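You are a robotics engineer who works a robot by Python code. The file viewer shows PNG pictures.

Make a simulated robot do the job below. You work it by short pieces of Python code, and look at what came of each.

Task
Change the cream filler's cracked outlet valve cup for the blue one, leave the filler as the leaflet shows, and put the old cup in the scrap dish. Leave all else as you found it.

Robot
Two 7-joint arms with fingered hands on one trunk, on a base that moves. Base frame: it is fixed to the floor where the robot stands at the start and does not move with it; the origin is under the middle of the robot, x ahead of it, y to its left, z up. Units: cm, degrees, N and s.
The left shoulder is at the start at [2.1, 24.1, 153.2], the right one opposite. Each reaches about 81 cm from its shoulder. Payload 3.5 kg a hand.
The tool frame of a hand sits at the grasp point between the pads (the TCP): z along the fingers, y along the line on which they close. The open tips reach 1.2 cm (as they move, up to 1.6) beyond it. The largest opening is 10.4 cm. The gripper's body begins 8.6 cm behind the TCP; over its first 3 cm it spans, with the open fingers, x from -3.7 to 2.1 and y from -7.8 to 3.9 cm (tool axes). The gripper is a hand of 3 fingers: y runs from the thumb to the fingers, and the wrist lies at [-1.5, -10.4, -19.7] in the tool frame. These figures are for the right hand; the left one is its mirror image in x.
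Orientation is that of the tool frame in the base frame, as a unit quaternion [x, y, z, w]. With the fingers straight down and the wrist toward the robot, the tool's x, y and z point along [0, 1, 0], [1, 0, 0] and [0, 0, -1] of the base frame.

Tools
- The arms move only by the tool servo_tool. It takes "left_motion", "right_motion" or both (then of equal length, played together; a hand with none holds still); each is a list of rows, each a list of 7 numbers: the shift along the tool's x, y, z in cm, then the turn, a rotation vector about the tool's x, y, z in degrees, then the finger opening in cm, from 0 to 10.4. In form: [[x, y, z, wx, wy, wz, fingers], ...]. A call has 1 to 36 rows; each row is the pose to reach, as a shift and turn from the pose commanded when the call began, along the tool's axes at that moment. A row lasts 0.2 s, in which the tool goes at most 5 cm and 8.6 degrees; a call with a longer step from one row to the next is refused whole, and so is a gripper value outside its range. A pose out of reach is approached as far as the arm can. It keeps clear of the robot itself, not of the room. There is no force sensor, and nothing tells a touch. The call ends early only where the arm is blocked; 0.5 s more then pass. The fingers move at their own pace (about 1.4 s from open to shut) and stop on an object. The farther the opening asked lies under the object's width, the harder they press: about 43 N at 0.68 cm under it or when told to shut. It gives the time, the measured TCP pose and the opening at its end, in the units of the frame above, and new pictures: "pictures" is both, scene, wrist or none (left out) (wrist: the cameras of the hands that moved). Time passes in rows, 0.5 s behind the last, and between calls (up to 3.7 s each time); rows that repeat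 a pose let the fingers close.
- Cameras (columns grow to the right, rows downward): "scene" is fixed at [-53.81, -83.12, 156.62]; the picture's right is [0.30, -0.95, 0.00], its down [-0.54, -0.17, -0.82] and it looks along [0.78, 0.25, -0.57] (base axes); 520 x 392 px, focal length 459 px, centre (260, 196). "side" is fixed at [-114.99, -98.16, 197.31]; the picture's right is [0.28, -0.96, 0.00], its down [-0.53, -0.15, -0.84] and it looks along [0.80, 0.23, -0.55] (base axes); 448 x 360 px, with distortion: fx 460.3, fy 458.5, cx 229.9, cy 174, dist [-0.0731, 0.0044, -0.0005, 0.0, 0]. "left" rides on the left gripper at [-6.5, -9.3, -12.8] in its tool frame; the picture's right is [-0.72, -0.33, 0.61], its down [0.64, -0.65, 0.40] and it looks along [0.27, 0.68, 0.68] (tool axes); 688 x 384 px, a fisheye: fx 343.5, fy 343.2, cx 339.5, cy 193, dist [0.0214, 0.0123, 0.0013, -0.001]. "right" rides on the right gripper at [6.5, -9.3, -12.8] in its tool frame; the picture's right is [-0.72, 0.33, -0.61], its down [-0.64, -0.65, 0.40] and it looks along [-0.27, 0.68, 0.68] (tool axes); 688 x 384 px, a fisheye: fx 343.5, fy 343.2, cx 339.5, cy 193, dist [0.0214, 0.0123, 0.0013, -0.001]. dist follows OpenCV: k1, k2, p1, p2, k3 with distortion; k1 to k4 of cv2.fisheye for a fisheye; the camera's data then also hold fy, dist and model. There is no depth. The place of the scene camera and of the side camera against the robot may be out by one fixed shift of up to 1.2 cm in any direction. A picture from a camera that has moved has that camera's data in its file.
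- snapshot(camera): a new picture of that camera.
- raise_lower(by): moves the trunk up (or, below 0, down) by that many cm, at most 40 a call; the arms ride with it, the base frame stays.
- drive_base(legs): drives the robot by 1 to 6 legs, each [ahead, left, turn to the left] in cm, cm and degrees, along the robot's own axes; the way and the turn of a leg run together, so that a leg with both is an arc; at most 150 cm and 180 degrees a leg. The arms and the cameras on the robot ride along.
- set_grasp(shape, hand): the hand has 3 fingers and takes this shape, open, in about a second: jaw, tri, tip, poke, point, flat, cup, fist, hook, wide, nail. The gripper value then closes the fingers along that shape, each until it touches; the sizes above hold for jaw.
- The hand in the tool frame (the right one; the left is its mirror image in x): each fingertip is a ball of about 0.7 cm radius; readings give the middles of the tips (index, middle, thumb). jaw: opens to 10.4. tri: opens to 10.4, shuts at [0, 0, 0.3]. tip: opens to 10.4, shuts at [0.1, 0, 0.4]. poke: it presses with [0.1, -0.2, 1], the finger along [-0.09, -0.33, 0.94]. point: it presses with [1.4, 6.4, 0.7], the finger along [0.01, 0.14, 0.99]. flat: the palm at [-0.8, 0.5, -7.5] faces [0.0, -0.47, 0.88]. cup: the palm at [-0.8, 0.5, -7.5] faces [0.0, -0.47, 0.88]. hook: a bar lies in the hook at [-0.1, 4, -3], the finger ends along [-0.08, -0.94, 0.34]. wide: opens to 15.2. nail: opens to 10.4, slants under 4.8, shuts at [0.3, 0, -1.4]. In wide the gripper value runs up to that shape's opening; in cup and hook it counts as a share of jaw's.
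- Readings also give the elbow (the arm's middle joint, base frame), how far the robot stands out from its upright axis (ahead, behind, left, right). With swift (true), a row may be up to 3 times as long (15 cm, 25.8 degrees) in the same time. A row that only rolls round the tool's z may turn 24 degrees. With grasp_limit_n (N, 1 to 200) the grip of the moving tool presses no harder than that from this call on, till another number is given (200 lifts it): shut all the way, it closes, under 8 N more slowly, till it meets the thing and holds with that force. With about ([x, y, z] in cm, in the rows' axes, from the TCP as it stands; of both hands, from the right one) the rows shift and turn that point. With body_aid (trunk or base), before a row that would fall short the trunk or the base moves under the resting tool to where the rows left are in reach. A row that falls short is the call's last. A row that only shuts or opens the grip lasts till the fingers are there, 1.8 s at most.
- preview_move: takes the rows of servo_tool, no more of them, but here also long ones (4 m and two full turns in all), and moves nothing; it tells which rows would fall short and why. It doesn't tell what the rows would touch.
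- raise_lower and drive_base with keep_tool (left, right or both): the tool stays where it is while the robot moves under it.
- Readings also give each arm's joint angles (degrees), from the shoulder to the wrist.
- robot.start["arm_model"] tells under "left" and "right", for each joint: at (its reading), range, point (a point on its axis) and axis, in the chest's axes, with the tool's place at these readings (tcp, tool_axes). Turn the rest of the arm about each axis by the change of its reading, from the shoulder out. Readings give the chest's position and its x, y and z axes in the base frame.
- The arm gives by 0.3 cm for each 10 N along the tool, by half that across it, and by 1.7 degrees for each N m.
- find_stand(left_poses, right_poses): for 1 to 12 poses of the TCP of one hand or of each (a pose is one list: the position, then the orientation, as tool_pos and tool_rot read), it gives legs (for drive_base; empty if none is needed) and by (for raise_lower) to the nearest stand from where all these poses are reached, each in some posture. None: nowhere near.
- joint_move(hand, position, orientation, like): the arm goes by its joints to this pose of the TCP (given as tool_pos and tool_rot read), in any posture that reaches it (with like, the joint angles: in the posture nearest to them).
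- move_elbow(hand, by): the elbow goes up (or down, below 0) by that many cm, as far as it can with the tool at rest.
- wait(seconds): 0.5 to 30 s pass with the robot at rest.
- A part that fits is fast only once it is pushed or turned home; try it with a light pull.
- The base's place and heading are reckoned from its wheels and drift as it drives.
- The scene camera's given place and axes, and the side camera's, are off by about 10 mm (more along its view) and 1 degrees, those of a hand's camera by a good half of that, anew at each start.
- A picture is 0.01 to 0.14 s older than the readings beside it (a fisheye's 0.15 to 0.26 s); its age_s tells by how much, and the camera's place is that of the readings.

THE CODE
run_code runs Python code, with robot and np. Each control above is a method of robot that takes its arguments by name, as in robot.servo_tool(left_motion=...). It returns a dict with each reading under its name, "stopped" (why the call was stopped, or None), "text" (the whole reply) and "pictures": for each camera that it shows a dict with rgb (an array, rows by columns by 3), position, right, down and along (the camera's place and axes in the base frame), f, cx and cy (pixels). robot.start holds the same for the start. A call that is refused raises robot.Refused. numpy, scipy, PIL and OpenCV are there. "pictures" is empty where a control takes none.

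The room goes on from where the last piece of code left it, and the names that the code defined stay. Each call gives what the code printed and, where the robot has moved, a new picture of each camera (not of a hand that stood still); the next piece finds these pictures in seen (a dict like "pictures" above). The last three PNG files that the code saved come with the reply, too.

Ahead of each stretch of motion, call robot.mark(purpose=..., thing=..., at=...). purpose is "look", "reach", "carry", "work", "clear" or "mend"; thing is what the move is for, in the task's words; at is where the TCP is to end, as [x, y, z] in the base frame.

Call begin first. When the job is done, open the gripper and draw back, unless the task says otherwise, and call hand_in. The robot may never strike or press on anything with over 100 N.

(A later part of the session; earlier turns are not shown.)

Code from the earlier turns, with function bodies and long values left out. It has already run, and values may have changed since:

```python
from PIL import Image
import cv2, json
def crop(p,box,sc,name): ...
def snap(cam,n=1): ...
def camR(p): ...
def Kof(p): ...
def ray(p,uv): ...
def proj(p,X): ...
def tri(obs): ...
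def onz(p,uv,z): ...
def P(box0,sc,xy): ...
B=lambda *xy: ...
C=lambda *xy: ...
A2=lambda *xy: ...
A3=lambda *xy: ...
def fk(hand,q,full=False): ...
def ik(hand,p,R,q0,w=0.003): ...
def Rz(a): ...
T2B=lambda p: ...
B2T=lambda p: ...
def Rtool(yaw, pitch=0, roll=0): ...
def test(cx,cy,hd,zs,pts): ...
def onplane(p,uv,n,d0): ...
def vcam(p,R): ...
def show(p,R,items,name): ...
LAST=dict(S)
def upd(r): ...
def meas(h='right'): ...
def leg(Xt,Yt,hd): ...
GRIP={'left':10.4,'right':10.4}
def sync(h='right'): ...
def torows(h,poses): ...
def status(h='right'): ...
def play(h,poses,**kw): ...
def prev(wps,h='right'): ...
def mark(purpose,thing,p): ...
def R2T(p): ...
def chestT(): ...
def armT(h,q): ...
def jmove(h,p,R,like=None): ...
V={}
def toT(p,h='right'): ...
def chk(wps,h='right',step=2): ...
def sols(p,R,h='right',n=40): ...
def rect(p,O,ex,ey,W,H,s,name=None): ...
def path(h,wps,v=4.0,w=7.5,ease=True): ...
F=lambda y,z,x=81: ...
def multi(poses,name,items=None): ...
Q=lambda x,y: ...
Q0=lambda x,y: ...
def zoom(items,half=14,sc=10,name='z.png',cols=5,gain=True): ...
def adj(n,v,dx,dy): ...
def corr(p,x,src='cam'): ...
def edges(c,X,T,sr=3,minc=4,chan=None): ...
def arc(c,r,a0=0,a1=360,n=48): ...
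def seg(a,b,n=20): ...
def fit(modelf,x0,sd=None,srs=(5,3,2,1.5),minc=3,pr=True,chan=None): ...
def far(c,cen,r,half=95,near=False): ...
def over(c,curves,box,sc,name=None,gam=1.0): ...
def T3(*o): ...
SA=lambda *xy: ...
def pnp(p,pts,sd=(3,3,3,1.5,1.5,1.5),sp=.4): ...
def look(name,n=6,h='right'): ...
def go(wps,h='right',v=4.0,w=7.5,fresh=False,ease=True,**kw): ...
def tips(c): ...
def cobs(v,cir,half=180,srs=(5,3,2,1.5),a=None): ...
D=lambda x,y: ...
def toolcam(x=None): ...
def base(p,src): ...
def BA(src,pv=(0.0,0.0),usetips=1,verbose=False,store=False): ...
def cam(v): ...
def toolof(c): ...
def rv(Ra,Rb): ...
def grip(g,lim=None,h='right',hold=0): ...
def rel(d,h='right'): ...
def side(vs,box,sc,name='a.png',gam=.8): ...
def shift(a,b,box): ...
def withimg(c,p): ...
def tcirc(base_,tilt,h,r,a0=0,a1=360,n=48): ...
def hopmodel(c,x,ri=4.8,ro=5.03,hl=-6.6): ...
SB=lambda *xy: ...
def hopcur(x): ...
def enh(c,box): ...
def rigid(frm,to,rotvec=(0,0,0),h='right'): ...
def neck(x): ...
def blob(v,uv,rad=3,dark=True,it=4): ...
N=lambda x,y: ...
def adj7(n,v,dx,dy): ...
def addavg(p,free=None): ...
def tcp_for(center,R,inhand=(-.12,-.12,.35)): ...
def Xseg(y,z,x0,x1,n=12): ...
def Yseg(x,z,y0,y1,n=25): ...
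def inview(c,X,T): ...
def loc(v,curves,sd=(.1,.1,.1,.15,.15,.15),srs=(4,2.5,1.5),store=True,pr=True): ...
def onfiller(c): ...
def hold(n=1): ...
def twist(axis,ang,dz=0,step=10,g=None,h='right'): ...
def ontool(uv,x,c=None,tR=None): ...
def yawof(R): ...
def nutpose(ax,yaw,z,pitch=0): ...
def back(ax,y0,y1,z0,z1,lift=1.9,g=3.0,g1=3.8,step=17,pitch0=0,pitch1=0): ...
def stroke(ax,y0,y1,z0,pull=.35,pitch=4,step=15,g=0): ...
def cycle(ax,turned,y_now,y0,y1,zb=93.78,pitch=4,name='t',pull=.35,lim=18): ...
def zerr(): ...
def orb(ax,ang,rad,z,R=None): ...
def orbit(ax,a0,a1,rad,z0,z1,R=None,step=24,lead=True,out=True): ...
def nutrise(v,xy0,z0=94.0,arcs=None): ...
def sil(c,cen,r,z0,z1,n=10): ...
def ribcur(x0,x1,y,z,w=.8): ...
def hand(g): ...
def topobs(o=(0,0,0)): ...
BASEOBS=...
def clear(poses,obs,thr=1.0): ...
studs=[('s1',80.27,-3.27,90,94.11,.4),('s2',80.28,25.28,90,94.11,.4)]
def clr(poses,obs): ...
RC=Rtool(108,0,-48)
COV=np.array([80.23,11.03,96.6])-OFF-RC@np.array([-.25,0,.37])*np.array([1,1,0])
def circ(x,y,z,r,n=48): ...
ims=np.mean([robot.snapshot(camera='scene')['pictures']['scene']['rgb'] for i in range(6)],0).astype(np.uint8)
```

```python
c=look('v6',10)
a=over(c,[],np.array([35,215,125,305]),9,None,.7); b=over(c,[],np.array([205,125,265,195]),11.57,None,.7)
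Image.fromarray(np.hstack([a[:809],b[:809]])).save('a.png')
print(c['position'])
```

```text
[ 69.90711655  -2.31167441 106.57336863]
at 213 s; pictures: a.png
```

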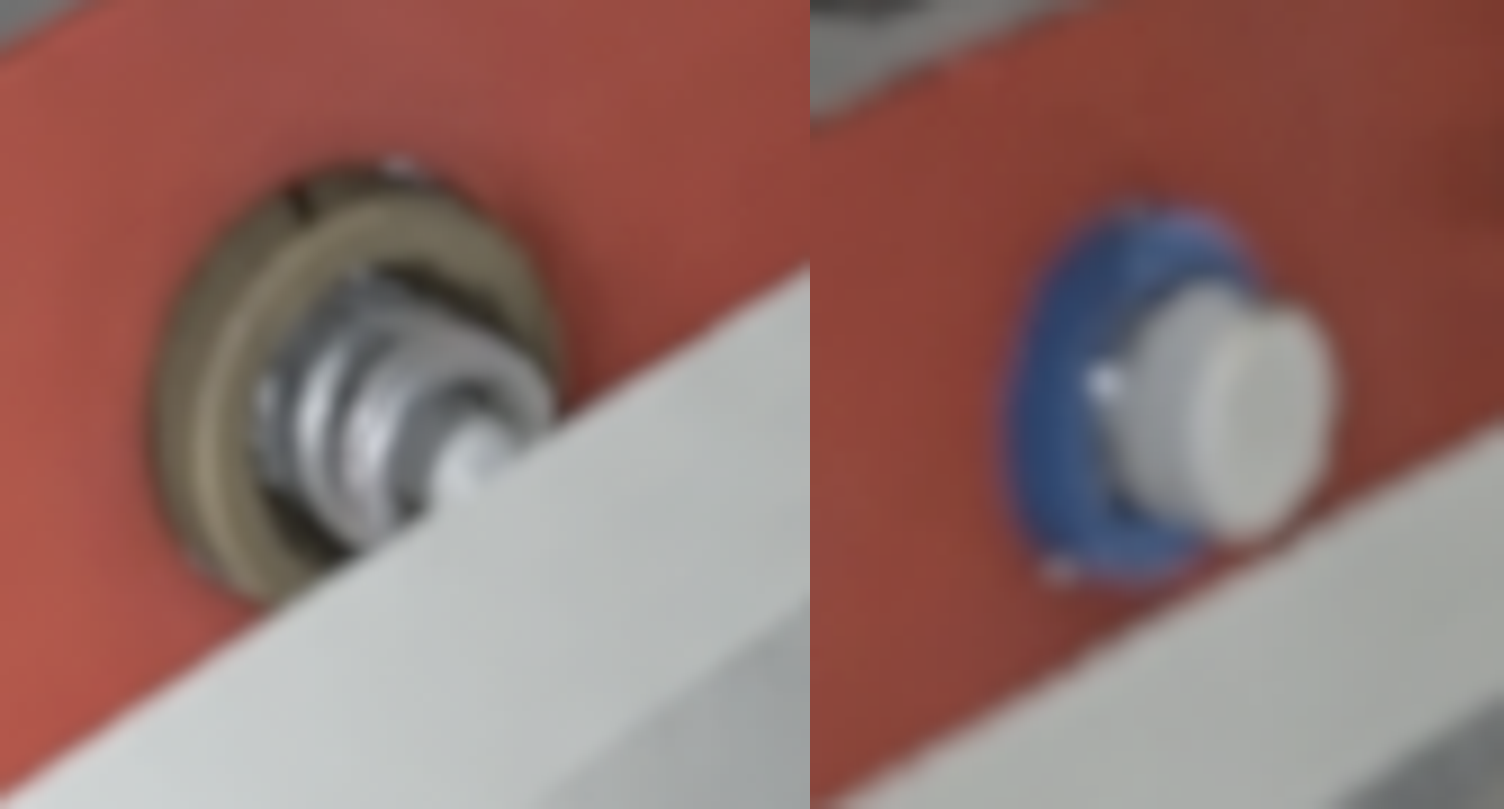

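```python
SETC=np.array([110.55,10.6,94.2])
w=[((85,10.8,102.85),RC,2.3),((104,10.65,98.6),RC,2.3),(SETC+[0,0,1.3],RC,2.3,2.)]
chk(w,step=3)
t=robot.preview_move(right_motion=torows('right',path('right',w,v=3)+[(SETC,RC,2.3)]))['text']; print(t[:200])
if t.startswith('every'):
    mark('carry','cover',SETC); go(w,v=3); c=look('v7')
    ribs=[seg([108,y,87.87],[113.8,y,87.87],12)[0] for y in (21.7,-.3)]
    over(c,ribs,np.array([0,0,688,384]),2,'a.png',.8)
    ims=np.mean([robot.snapshot(camera='scene')['pictures']['scene']['rgb'] for i in range(6)],0).astype(np.uint8)
    Image.fromarray(ims).crop((320,90,460,220)).resize((1120,1040),Image.BICUBIC).save('b.png')
```

```text
0 [ 82.1  10.8 102.8] e 0.0 q [  70.   31. -105.  122.    2.  -52.   16.] elb [ 81. -29. 124.] wr [ 72.  -3. 117.] cam [ 72.  -2. 107.]
3 [ 93.3  10.7 101. ] e 0.01 q [  75.   32. -106.  101.    9.  -29.   13.] elb [ 82. -29. 126.] wr [ 84.  -3. 115.] cam [ 83.  -2. 105.]
6 [104.2  10.6  98.5] e 0.01 q [  79.   24. -113.   70.   15.   -4.   13.] elb [ 83. -25. 127.] wr [ 94.  -4. 113.] cam [ 94.  -2. 102.]
9 [109.3  10.6  96.1] e 0.01 q [  76.   13. -119.   44.   16.   12.   17.] elb [ 82. -19. 125.] wr [ 99.  -4. 110.] cam [ 99.  -2. 100.]
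12 [110.6  10.6  95.5] e 0.0 q [  74.    9. -121.   33.   16.   18.   20.] elb [ 81. -17. 124.] wr [101.  -4. 110.] cam [100.  -2.  99.]
every row is in reach
right fingertips at the last pose, as now bent (base frame): [[75.0, -80.9, 93.5], [76.0, -81.5, 94.8], [72.5, -84.7, 93.9]]
right t 216.5 pos [110.35  10.74  95.51] err [-0.2   0.14  0.01] rot err [-0.   0.4  0. ] open 2.8 q [74.5, 7.9, -124.0, 32.2, 20.9, 18.7, 18.2] elbow [ 81.1  -16.95 124.58]
at 217 s; pictures: scene, right, side, a.png, b.png
```

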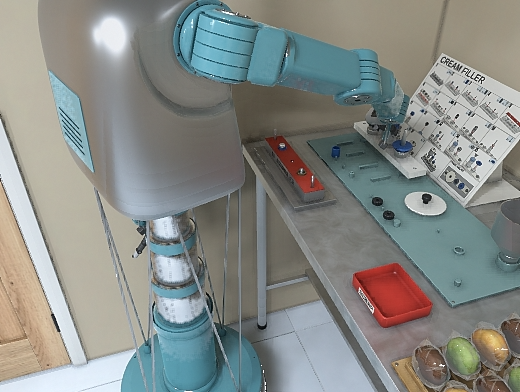

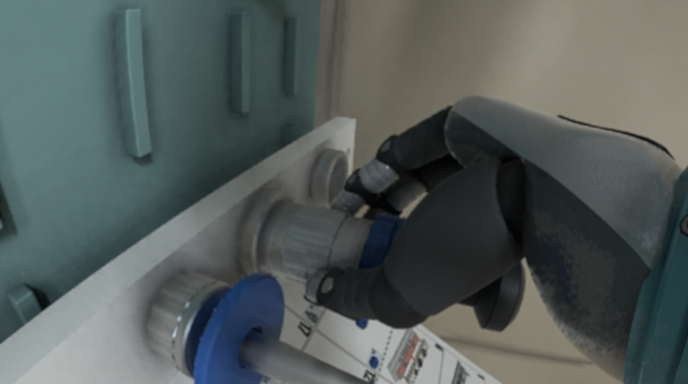

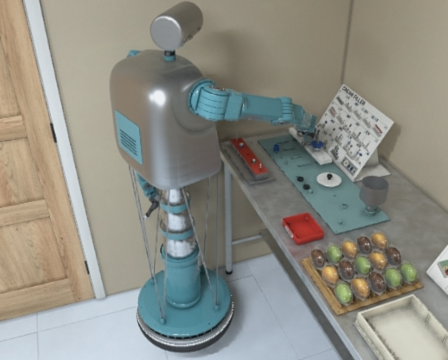

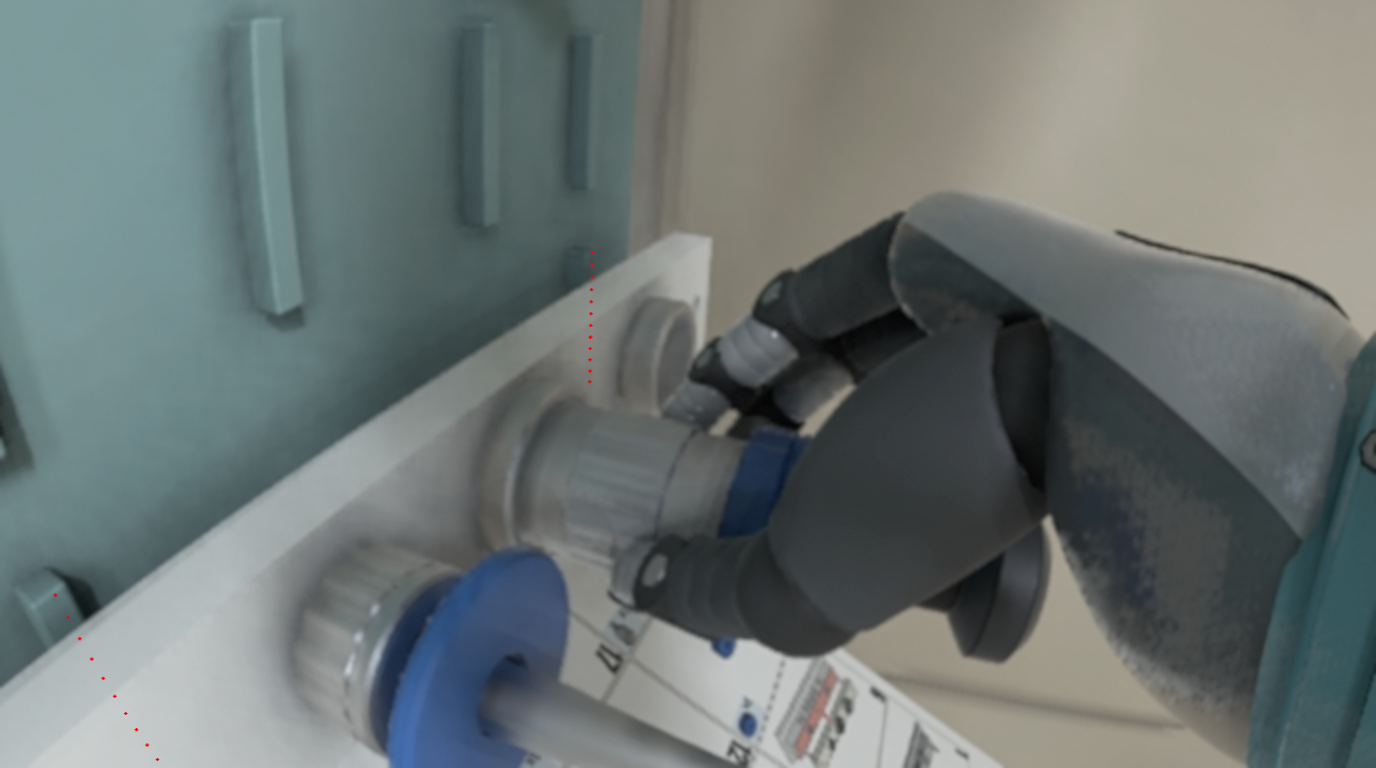

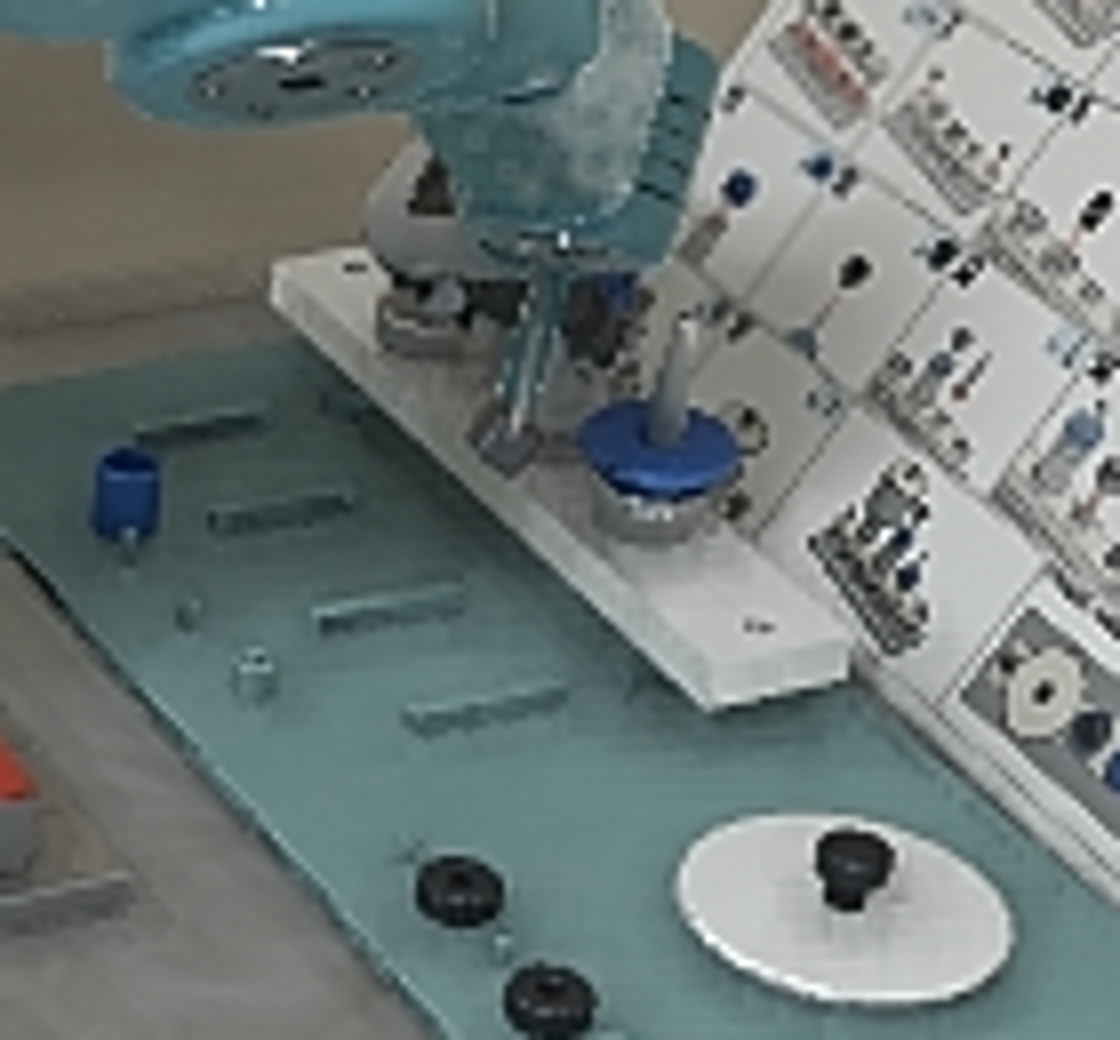

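```python
go([(SETC+[.1,0,0],RC,2.3)],v=.6); c=look('v8'); print(V['v7']['tips'],V['v8']['tips'])
side(['v7','v8'],np.array([0,80,400,384]),2,'a.png')
```

```text
right t 217.9 pos [110.34  10.66  94.29] err [-0.31  0.06  0.09] rot err [-0.2  0.3 -0.1] open 2.8 q [71.5, 5.0, -124.4, 24.8, 20.4, 22.1, 18.8] elbow [ 80.18 -15.69 122.89]
[[ 0.81  2.24  0.42]
 [-1.03  2.39  0.48]
 [ 0.13 -2.33  0.28]] [[ 0.81  2.24  0.42]
 [-1.03  2.39  0.48]
 [ 0.13 -2.33  0.28]]
at 218 s; pictures: scene, right, side, a.png
```

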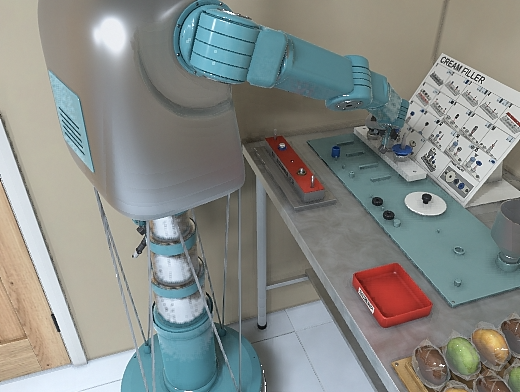

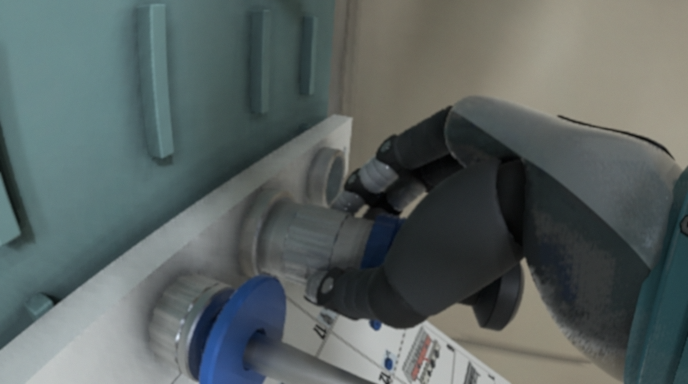

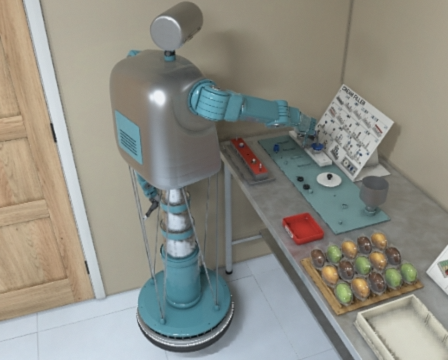

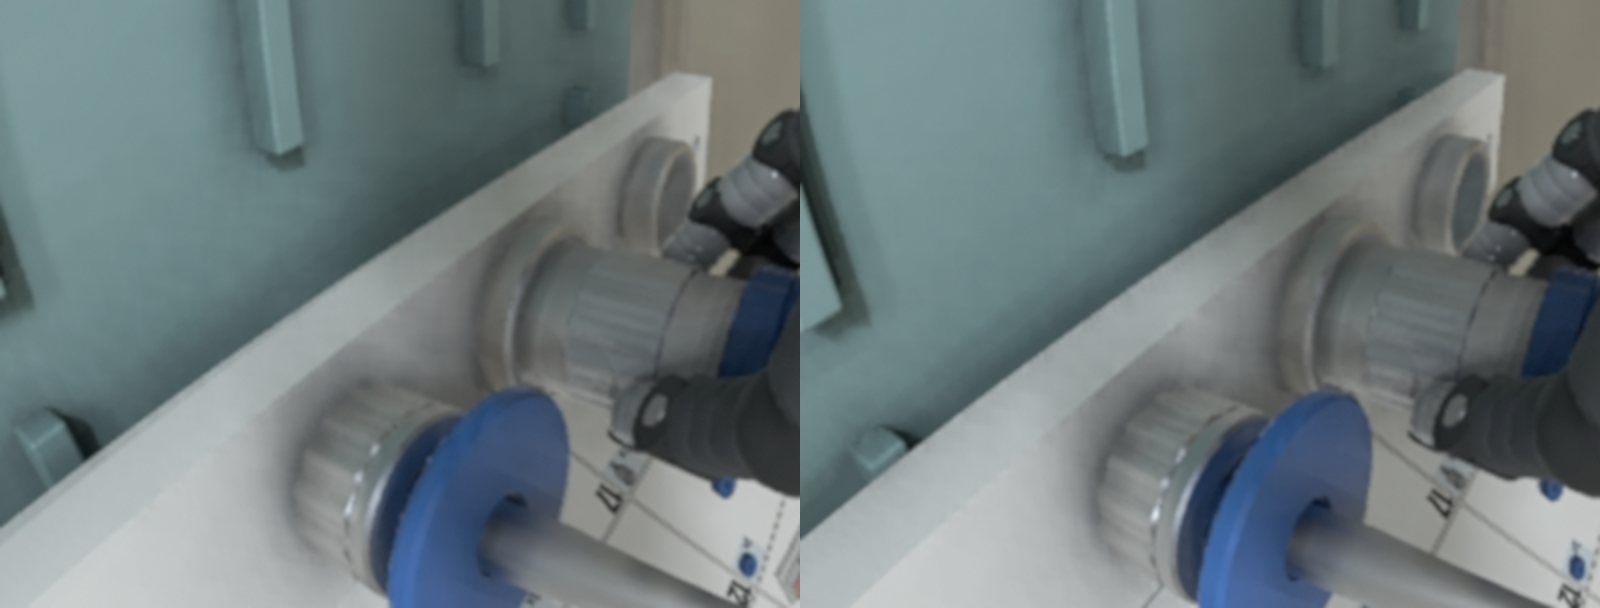

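```python
SETC=SETC+[.1,0,-.12]
mark('clear','cover',SETC-4.5*RC[:,2])
play('right',[(SETC,RC,2.3),(SETC,RC,5.3)])
c=look('v9')
go([(SETC-4.5*RC[:,2],RC,5.3)],v=2.5); c=look('v10')
side(['v9','v10'],np.array([0,80,400,384]),2,'a.png')
ims=np.mean([robot.snapshot(camera='scene')['pictures']['scene']['rgb'] for i in range(8)],0).astype(np.uint8)
Image.fromarray(ims).crop((255,120,345,205)).resize((1080,1020),Image.BICUBIC).save('b.png')
```

```text
right t 219.3 pos [110.49  10.6   94.23] err [-0.16  0.    0.15] rot err [-0.2  0.2 -0.2] open 5.34 q [70.8, 4.2, -124.5, 22.8, 20.3, 23.0, 19.0] elbow [ 80.01 -15.61 122.88]
right t 220.6 pos [107.42   9.61  97.27] err [-0.05  0.04  0.18] rot err [-0.1  0.  -0.2] open 5.31 q [78.0, 19.2, -117.1, 56.9, 20.3, 5.0, 11.0] elbow [ 82.68 -22.37 127.24]
at 221 s; pictures: scene, right, side, a.png, b.png
```

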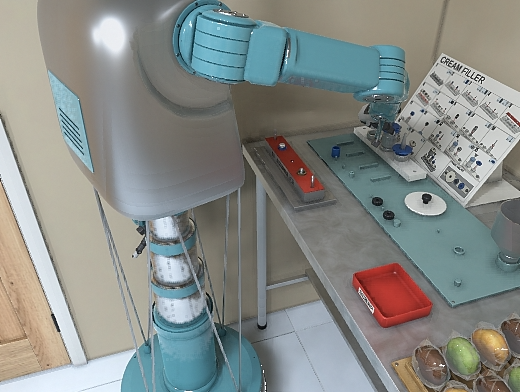

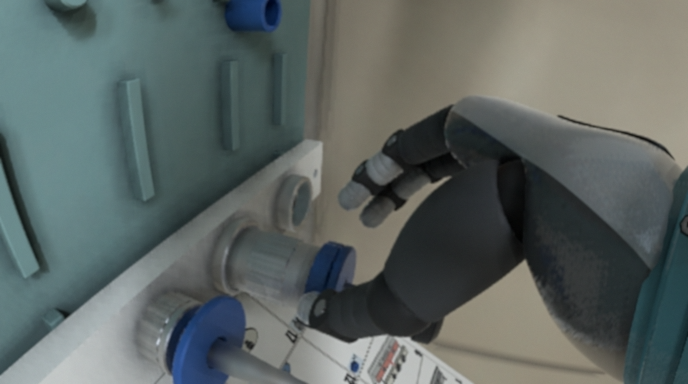

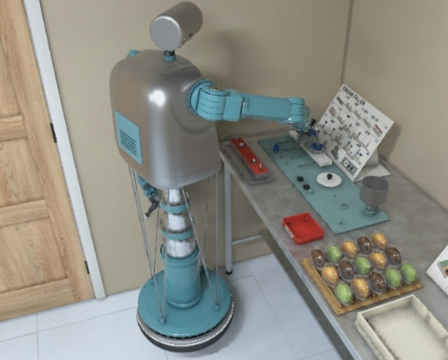

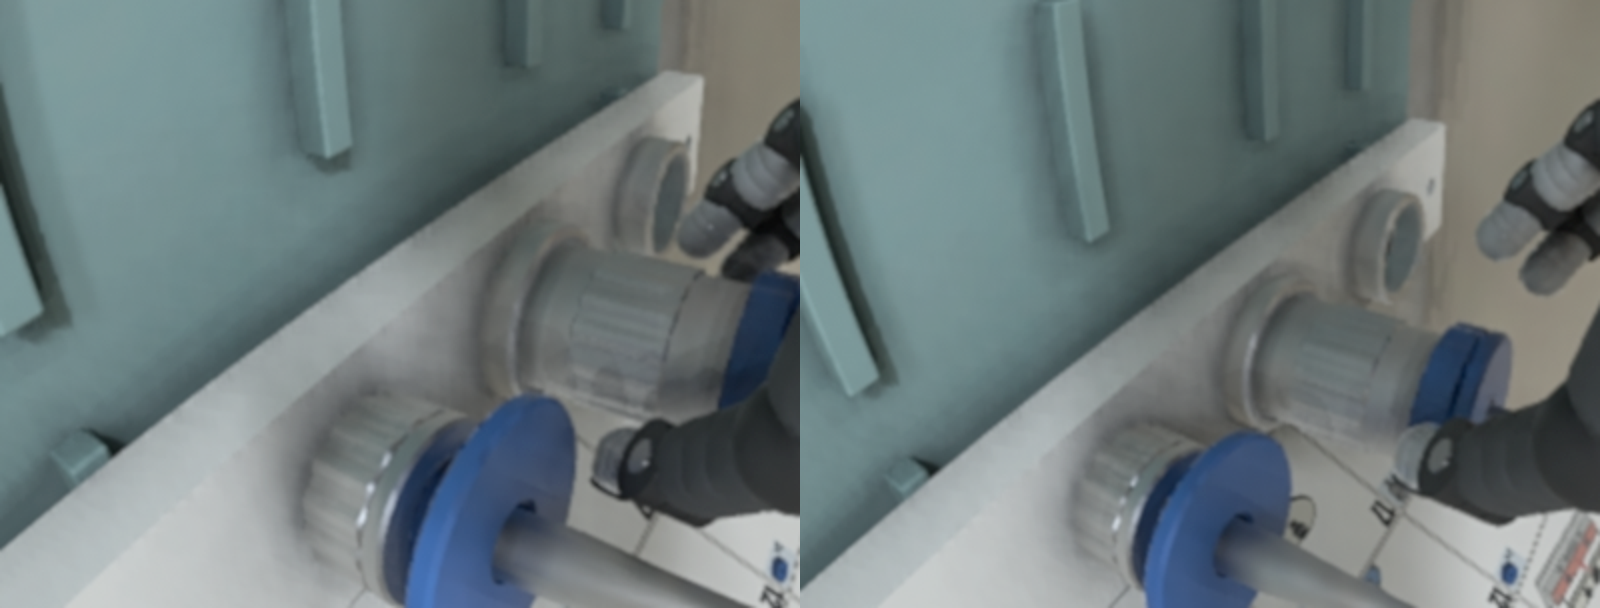

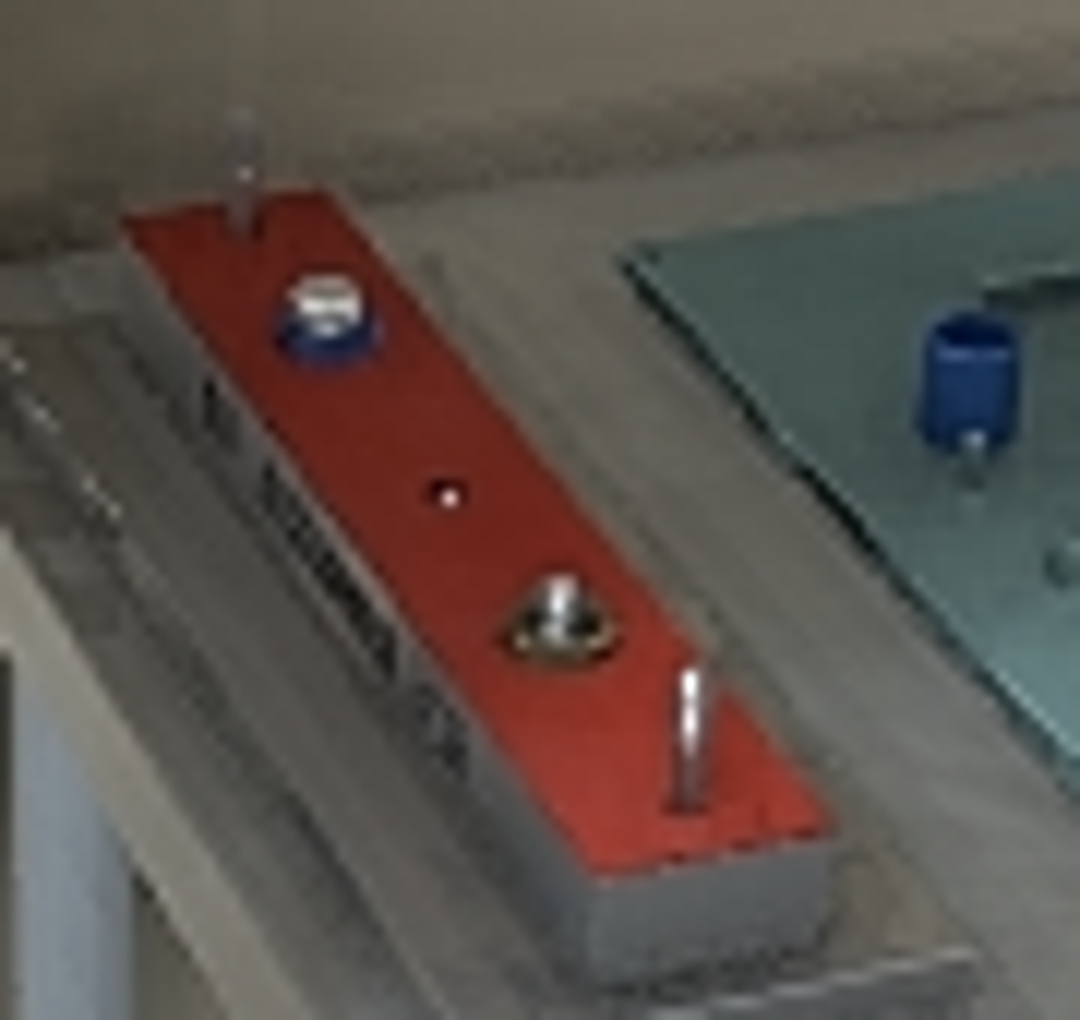

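```python
COVOBS=topobs((30.65,-.2,-2.83)); COVOBS=[('c_'+o[0],)+tuple(o[1:]) for o in COVOBS]
OPEN=[('gasket',77.4,83.05,-4.9,26.9,86,90.7),('inlet',80.2,18,90,92.4,1.3),('outlet',80.25,4,90,93,1.3),('bcup',96.5,15.95,87,89.7,1.3)]+studs
w=[((102,8.5,98),RC,5.3),((92,9,97.5),Rtool(95,0,-35),5.3),((86.5,8.5,96),Rtool(85,0,-25),5.3)]
chk(w,step=3); clear(path('right',w),COVOBS+OPEN+BASEOBS,2.5); 
R=w[-1][1]; tc=toolcam(); cc=dict(tc); cc['position']=np.array(w[-1][0])+R@tc['position']
for k in('right','down','along'): cc[k]=R@tc[k]
print(cc['position'],proj(cc,np.array([[80.25,4,92],[80.25,18,92],[80.27,-3.27,94]])))
```

```text
0 [105.3   9.2  97.4] e 0.01 q [  77.   24. -113.   66.   18.   -0.    9.] elb [ 83. -25. 127.] wr [ 96.  -5. 112.] cam [ 95.  -4. 101.]
3 [94.5  8.9 97.6] e 0.01 q [  74.   30. -106.   95.   18.  -30.   16.] elb [ 82. -28. 126.] wr [ 85.  -3. 114.] cam [ 83.  -2. 104.]
6 [87.   8.5 96.1] e 0.0 q [  69.   29. -102.  105.   21.  -47.   28.] elb [ 81. -28. 124.] wr [ 79.  -1. 115.] cam [ 75.   0. 105.]
8 [86.5  8.5 96. ] e 0.0 q [  68.   29. -102.  105.   21.  -48.   29.] elb [ 81. -28. 123.] wr [ 79.  -1. 115.] cam [ 75.   0. 105.]
clearance {} rows 9
[ 7.45597421e+01 -6.28623354e-02  1.04564272e+02] [[155.83129645 246.51596205]
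 [289.83377317  68.70777634]
 [ 80.23798347 437.48841011]]
at 221 s; pictures: none, as the robot has not moved
```

```python
mark('reach','outlet valve poppet and spring',[80.25,4,93]); go(w); c=look('w1',10)
u=proj(c,np.array([[80.25,4,91.5]])).reshape(-1,2)[0].astype(int); print(u)
over(c,[],np.array([u[0]-55,u[1]-50,u[0]+55,u[1]+50]),10,'a.png',.7)
```

```text
right t 222.7 pos [86.36  8.64 96.25] err [-0.14  0.14  0.25] rot err [-0.   0.2 -0.2] open 5.31 q [67.1, 28.8, -100.0, 105.8, 21.9, -49.7, 27.1] elbow [ 80.89 -27.94 122.72]
[145 250]
at 223 s; pictures: scene, right, side, a.png
```

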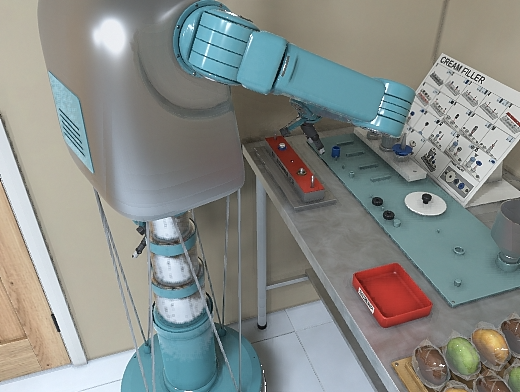

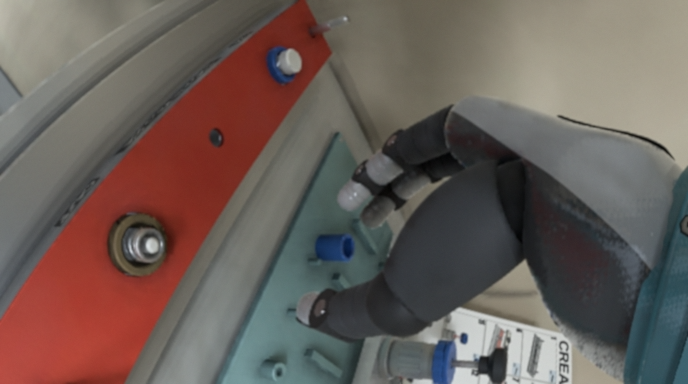

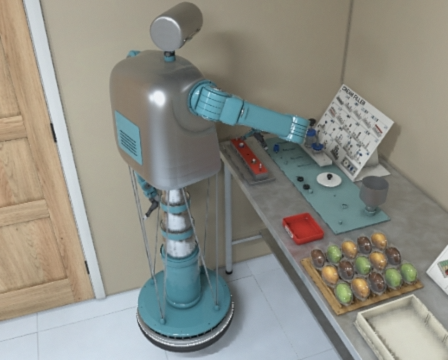

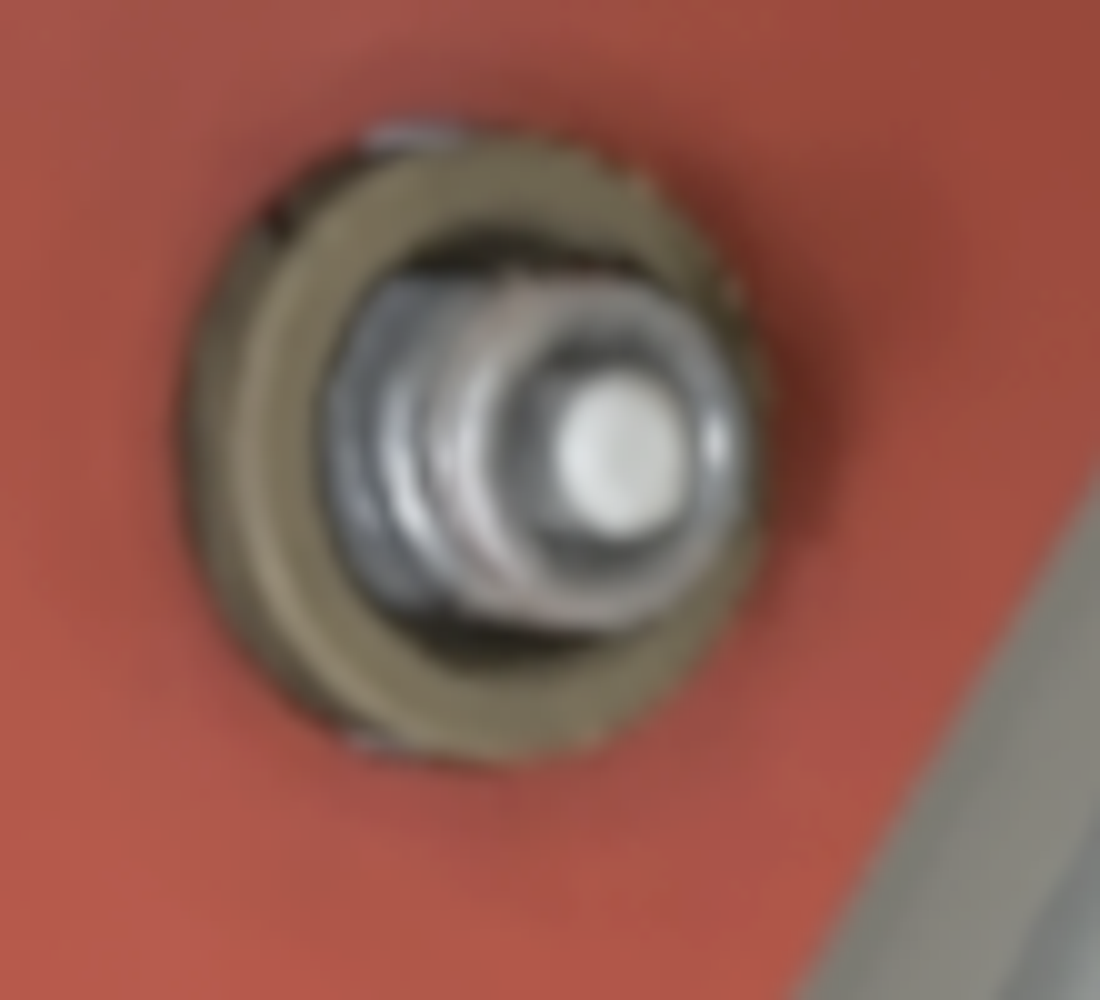

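```python
c1,c2=cam('w1'),cam('v6')
def onx(c,u,X=80.25):
    d=ray(c,u); d=np.array(d).reshape(-1,3)[0]; return c['position']+d*(X-c['position'][0])/d[0]
for nm,a,b in(('cup',(139.5,244),(76.7,258.9)),('spr',(149,244.7),(85,264.5)),('stem',(151.7,244.7),(87.8,266.7))):
    print(nm,onx(c1,a).round(2),onx(c2,b).round(2))
def valve(x):
    X,Y,zc,ro,ri,zg=x
    L=[]
    for c in (c1,):
        L+=[(c,*far(c,(X,Y,zc),ro,80)),(c,*far(c,(X,Y,zc),ri,70,True)),(c,*far(c,(X,Y,zg),ro,60,True))]
    L+=[(c2,*arc((X,Y,zc),1.26,20,110)),(c2,*far(c2,(X,Y,zc),ri,60,True)),(c2,*far(c2,(X,Y,zg),ro,60,True))]
    return L
x=fit(valve,[80.25,4.2,91.1,1.26,.865,90.65],[.1,1,1,.1,.1,1],srs=(3,2,1.5))
a=over(c1,[m[1] for m in valve(x)[:3]],np.array([95,200,185,290]),9,None,.7); b=over(c2,[m[1] for m in valve(x)[3:]],np.array([35,215,125,305]),9,None,.7)
Image.fromarray(np.hstack([a,b])).save('a.png')
```

```text
cup [80.25  4.34 90.55] [80.25  4.14 90.93]
spr [80.25  4.32 91.49] [80.25  4.11 91.78]
stem [80.25  4.33 91.73] [80.25  4.09 92.07]
  fit [80.255  4.335 90.753  1.337  0.676 90.639] n 169 of 228 med px 0.27
at 223 s; pictures: a.png
```

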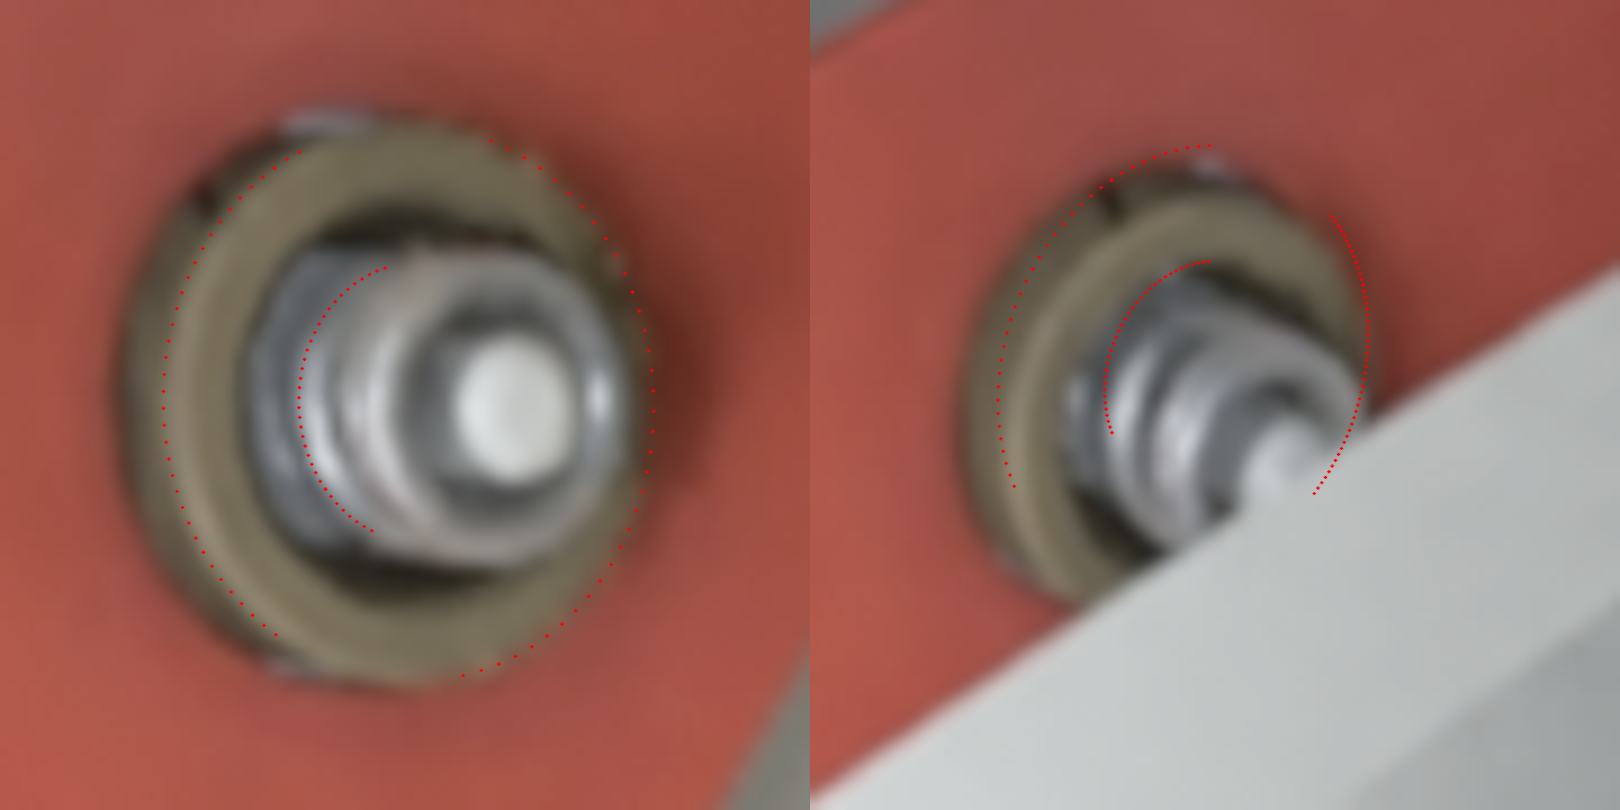

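```python
mark('reach','outlet valve spring',[80.3,4.1,92])
r=upd(robot.set_grasp(shape='tri',hand='right')); GRIP['right']=10.4; print(LAST['right_fingertips'],LAST['right_opening'])
RV=Rtool(30)
w=[((83,6,95.8),Rtool(55,0,-10),5),((80.3,4.1,94.6),RV,2.6)]
chk(w); clear(path('right',w),OPEN+BASEOBS,2.)
go(w); grip(2.6); c=look('w2',10); print(V['w2']['tips'],V['w2']['open'])
u=proj(c,np.array([[80.25,4,92.5]])).reshape(-1,2)[0].astype(int); print(u)
over(c,[],np.array([u[0]-70,u[1]-70,u[0]+90,u[1]+50]),8,'a.png',.7)
```

```text
[[0.77, 5.66, 0.39], [-0.87, 5.9, 0.44], [0.05, -5.94, 0.27]] 9.67
0 [86.   8.2 96. ] e 0.0 q [ 65.  29. -99. 106.  21. -52.  30.] elb [ 81. -28. 122.] wr [ 78.  -1. 115.] cam [ 74.   1. 105.]
2 [84.5  7.1 95.9] e 0.0 q [ 61.  29. -95. 109.  20. -60.  42.] elb [ 80. -29. 121.] wr [ 77.  -1. 115.] cam [ 72.   2. 106.]
4 [83.   6.  95.8] e 0.0 q [ 58.  30. -91. 112.  20. -68.  53.] elb [ 79. -29. 120.] wr [ 75.  -1. 115.] cam [ 71.   3. 107.]
6 [81.6  5.  95.2] e 0.0 q [ 52.  30. -88. 115.  15. -75.  65.] elb [ 78. -30. 118.] wr [ 74.  -2. 115.] cam [ 70.   4. 107.]
8 [80.4  4.2 94.7] e 0.0 q [ 48.  30. -86. 116.  12. -80.  75.] elb [ 76. -30. 116.] wr [ 72.  -2. 114.] cam [ 69.   5. 107.]
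10 [80.3  4.1 94.6] e 0.0 q [ 47.  30. -85. 117.  11. -80.  76.] elb [ 76. -30. 116.] wr [ 72.  -2. 114.] cam [ 69.   5. 107.]
clearance {'outlet': (0.75, 9, [0.0, -2.1, 0.3])} rows 11
right t 226.5 pos [80.31  4.32 94.94] err [0.01 0.22 0.34] rot err [-0.  -0.  -0.2] open 2.43 q [48.5, 29.7, -86.1, 117.1, 12.1, -81.3, 76.8] elbow [ 76.72 -29.8  116.18]
right t 226.8 pos [80.31  4.32 94.95] err [0.01 0.22 0.35] rot err [-0.  -0.  -0.2] open 2.46 q [48.5, 29.7, -86.2, 117.1, 12.1, -81.2, 76.8] elbow [ 76.69 -29.59 116.04]
[[ 0.88  1.92  0.31]
 [-0.91  2.    0.43]
 [ 0.01 -2.22  0.29]] 2.46
[314 267]
at 227 s; pictures: scene, right, side, a.png
```

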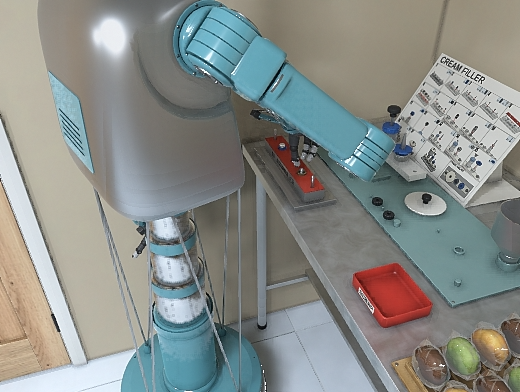

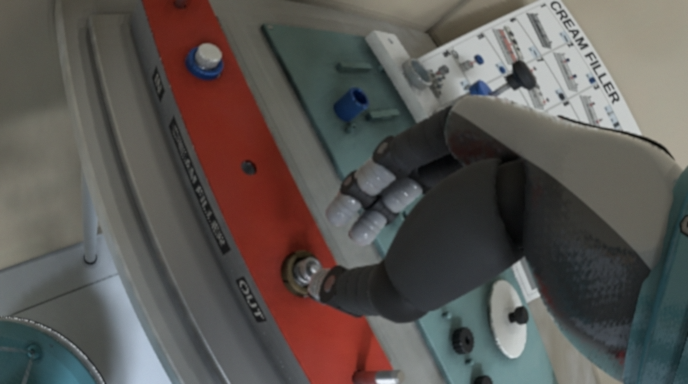

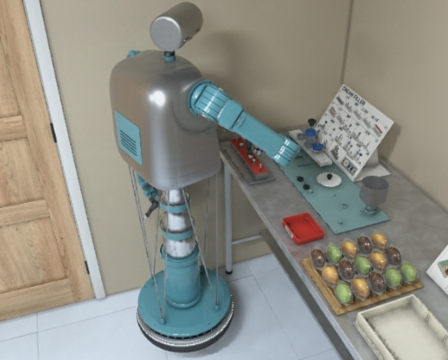

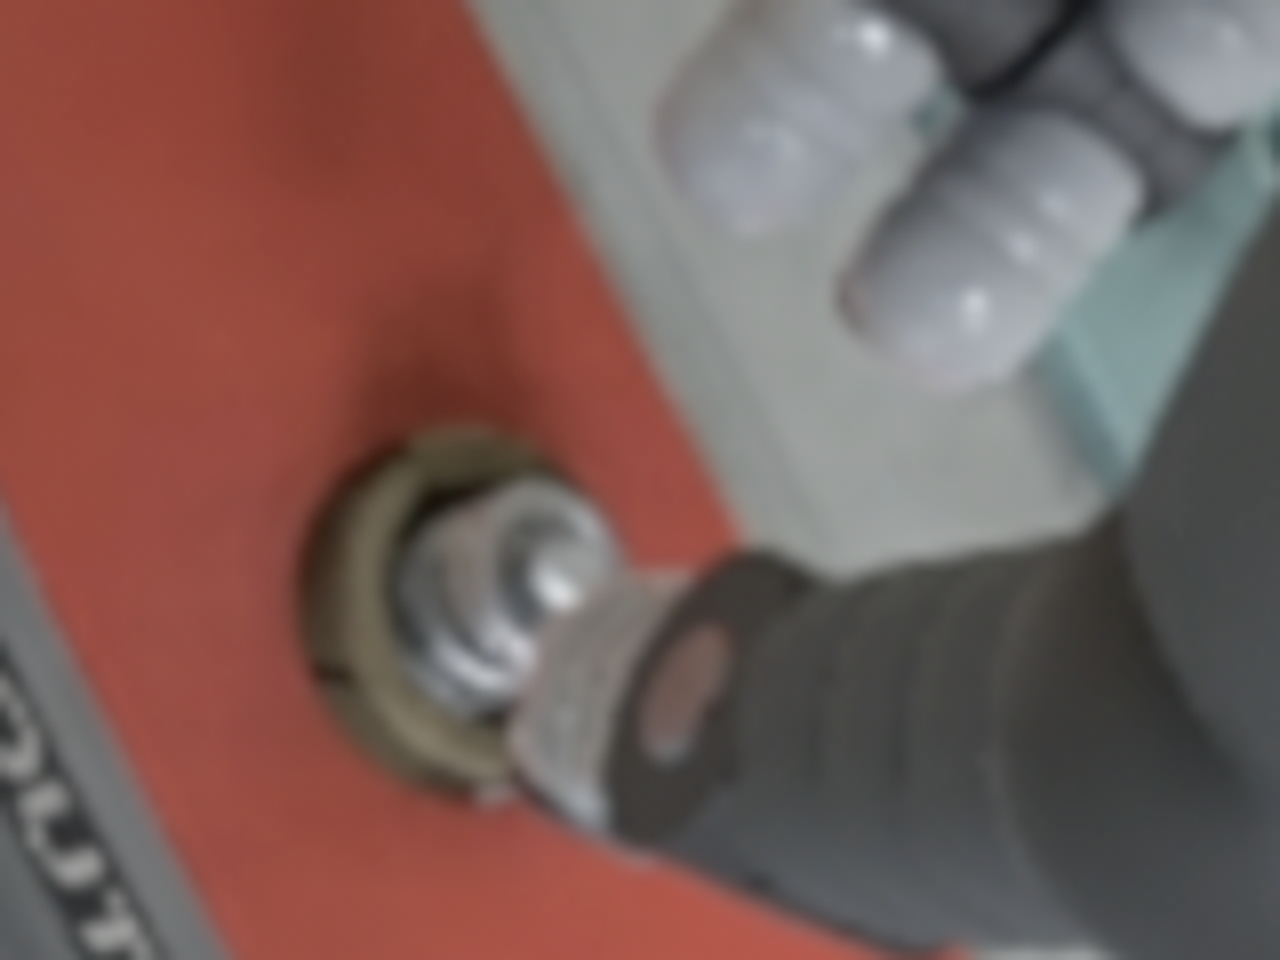

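```python
def tiles(items,half=22,sc=9,name='a.png',gam=.7,cols=4,marks=None):
    T_=[]
    for k,(v,X) in enumerate(items):
        c=cam(v) if isinstance(v,str) else v
        u=(proj(c,np.array([X],float)).reshape(-1,2)[0] if len(X)==3 else np.array(X)).round().astype(int)
        box=np.array([u[0]-half,u[1]-half,u[0]+half,u[1]+half])
        im=over(c,(marks[k] if marks else []),box,sc,None,gam).copy()
        cv2.putText(im,f"{v if isinstance(v,str) else ''} {box[0]},{box[1]}",(4,16),cv2.FONT_HERSHEY_SIMPLEX,.55,(255,255,0),1,cv2.LINE_AA); T_.append(im)
    while len(T_)%cols: T_.append(0*T_[0])
    Image.fromarray(np.vstack([np.hstack(T_[i:i+cols]) for i in range(0,len(T_),cols)])).save(name)
tiles([(v,X) for v in('w2','w1','v6') for X in((80.25,11,90.7),(80.25,18,91.6),(80.28,25.28,92) if v!='w2' else (80.27,-3.27,92.6),(80.25,4.1,91.5))],half=25,sc=8)
```

```text
at 227 s; pictures: a.png
```

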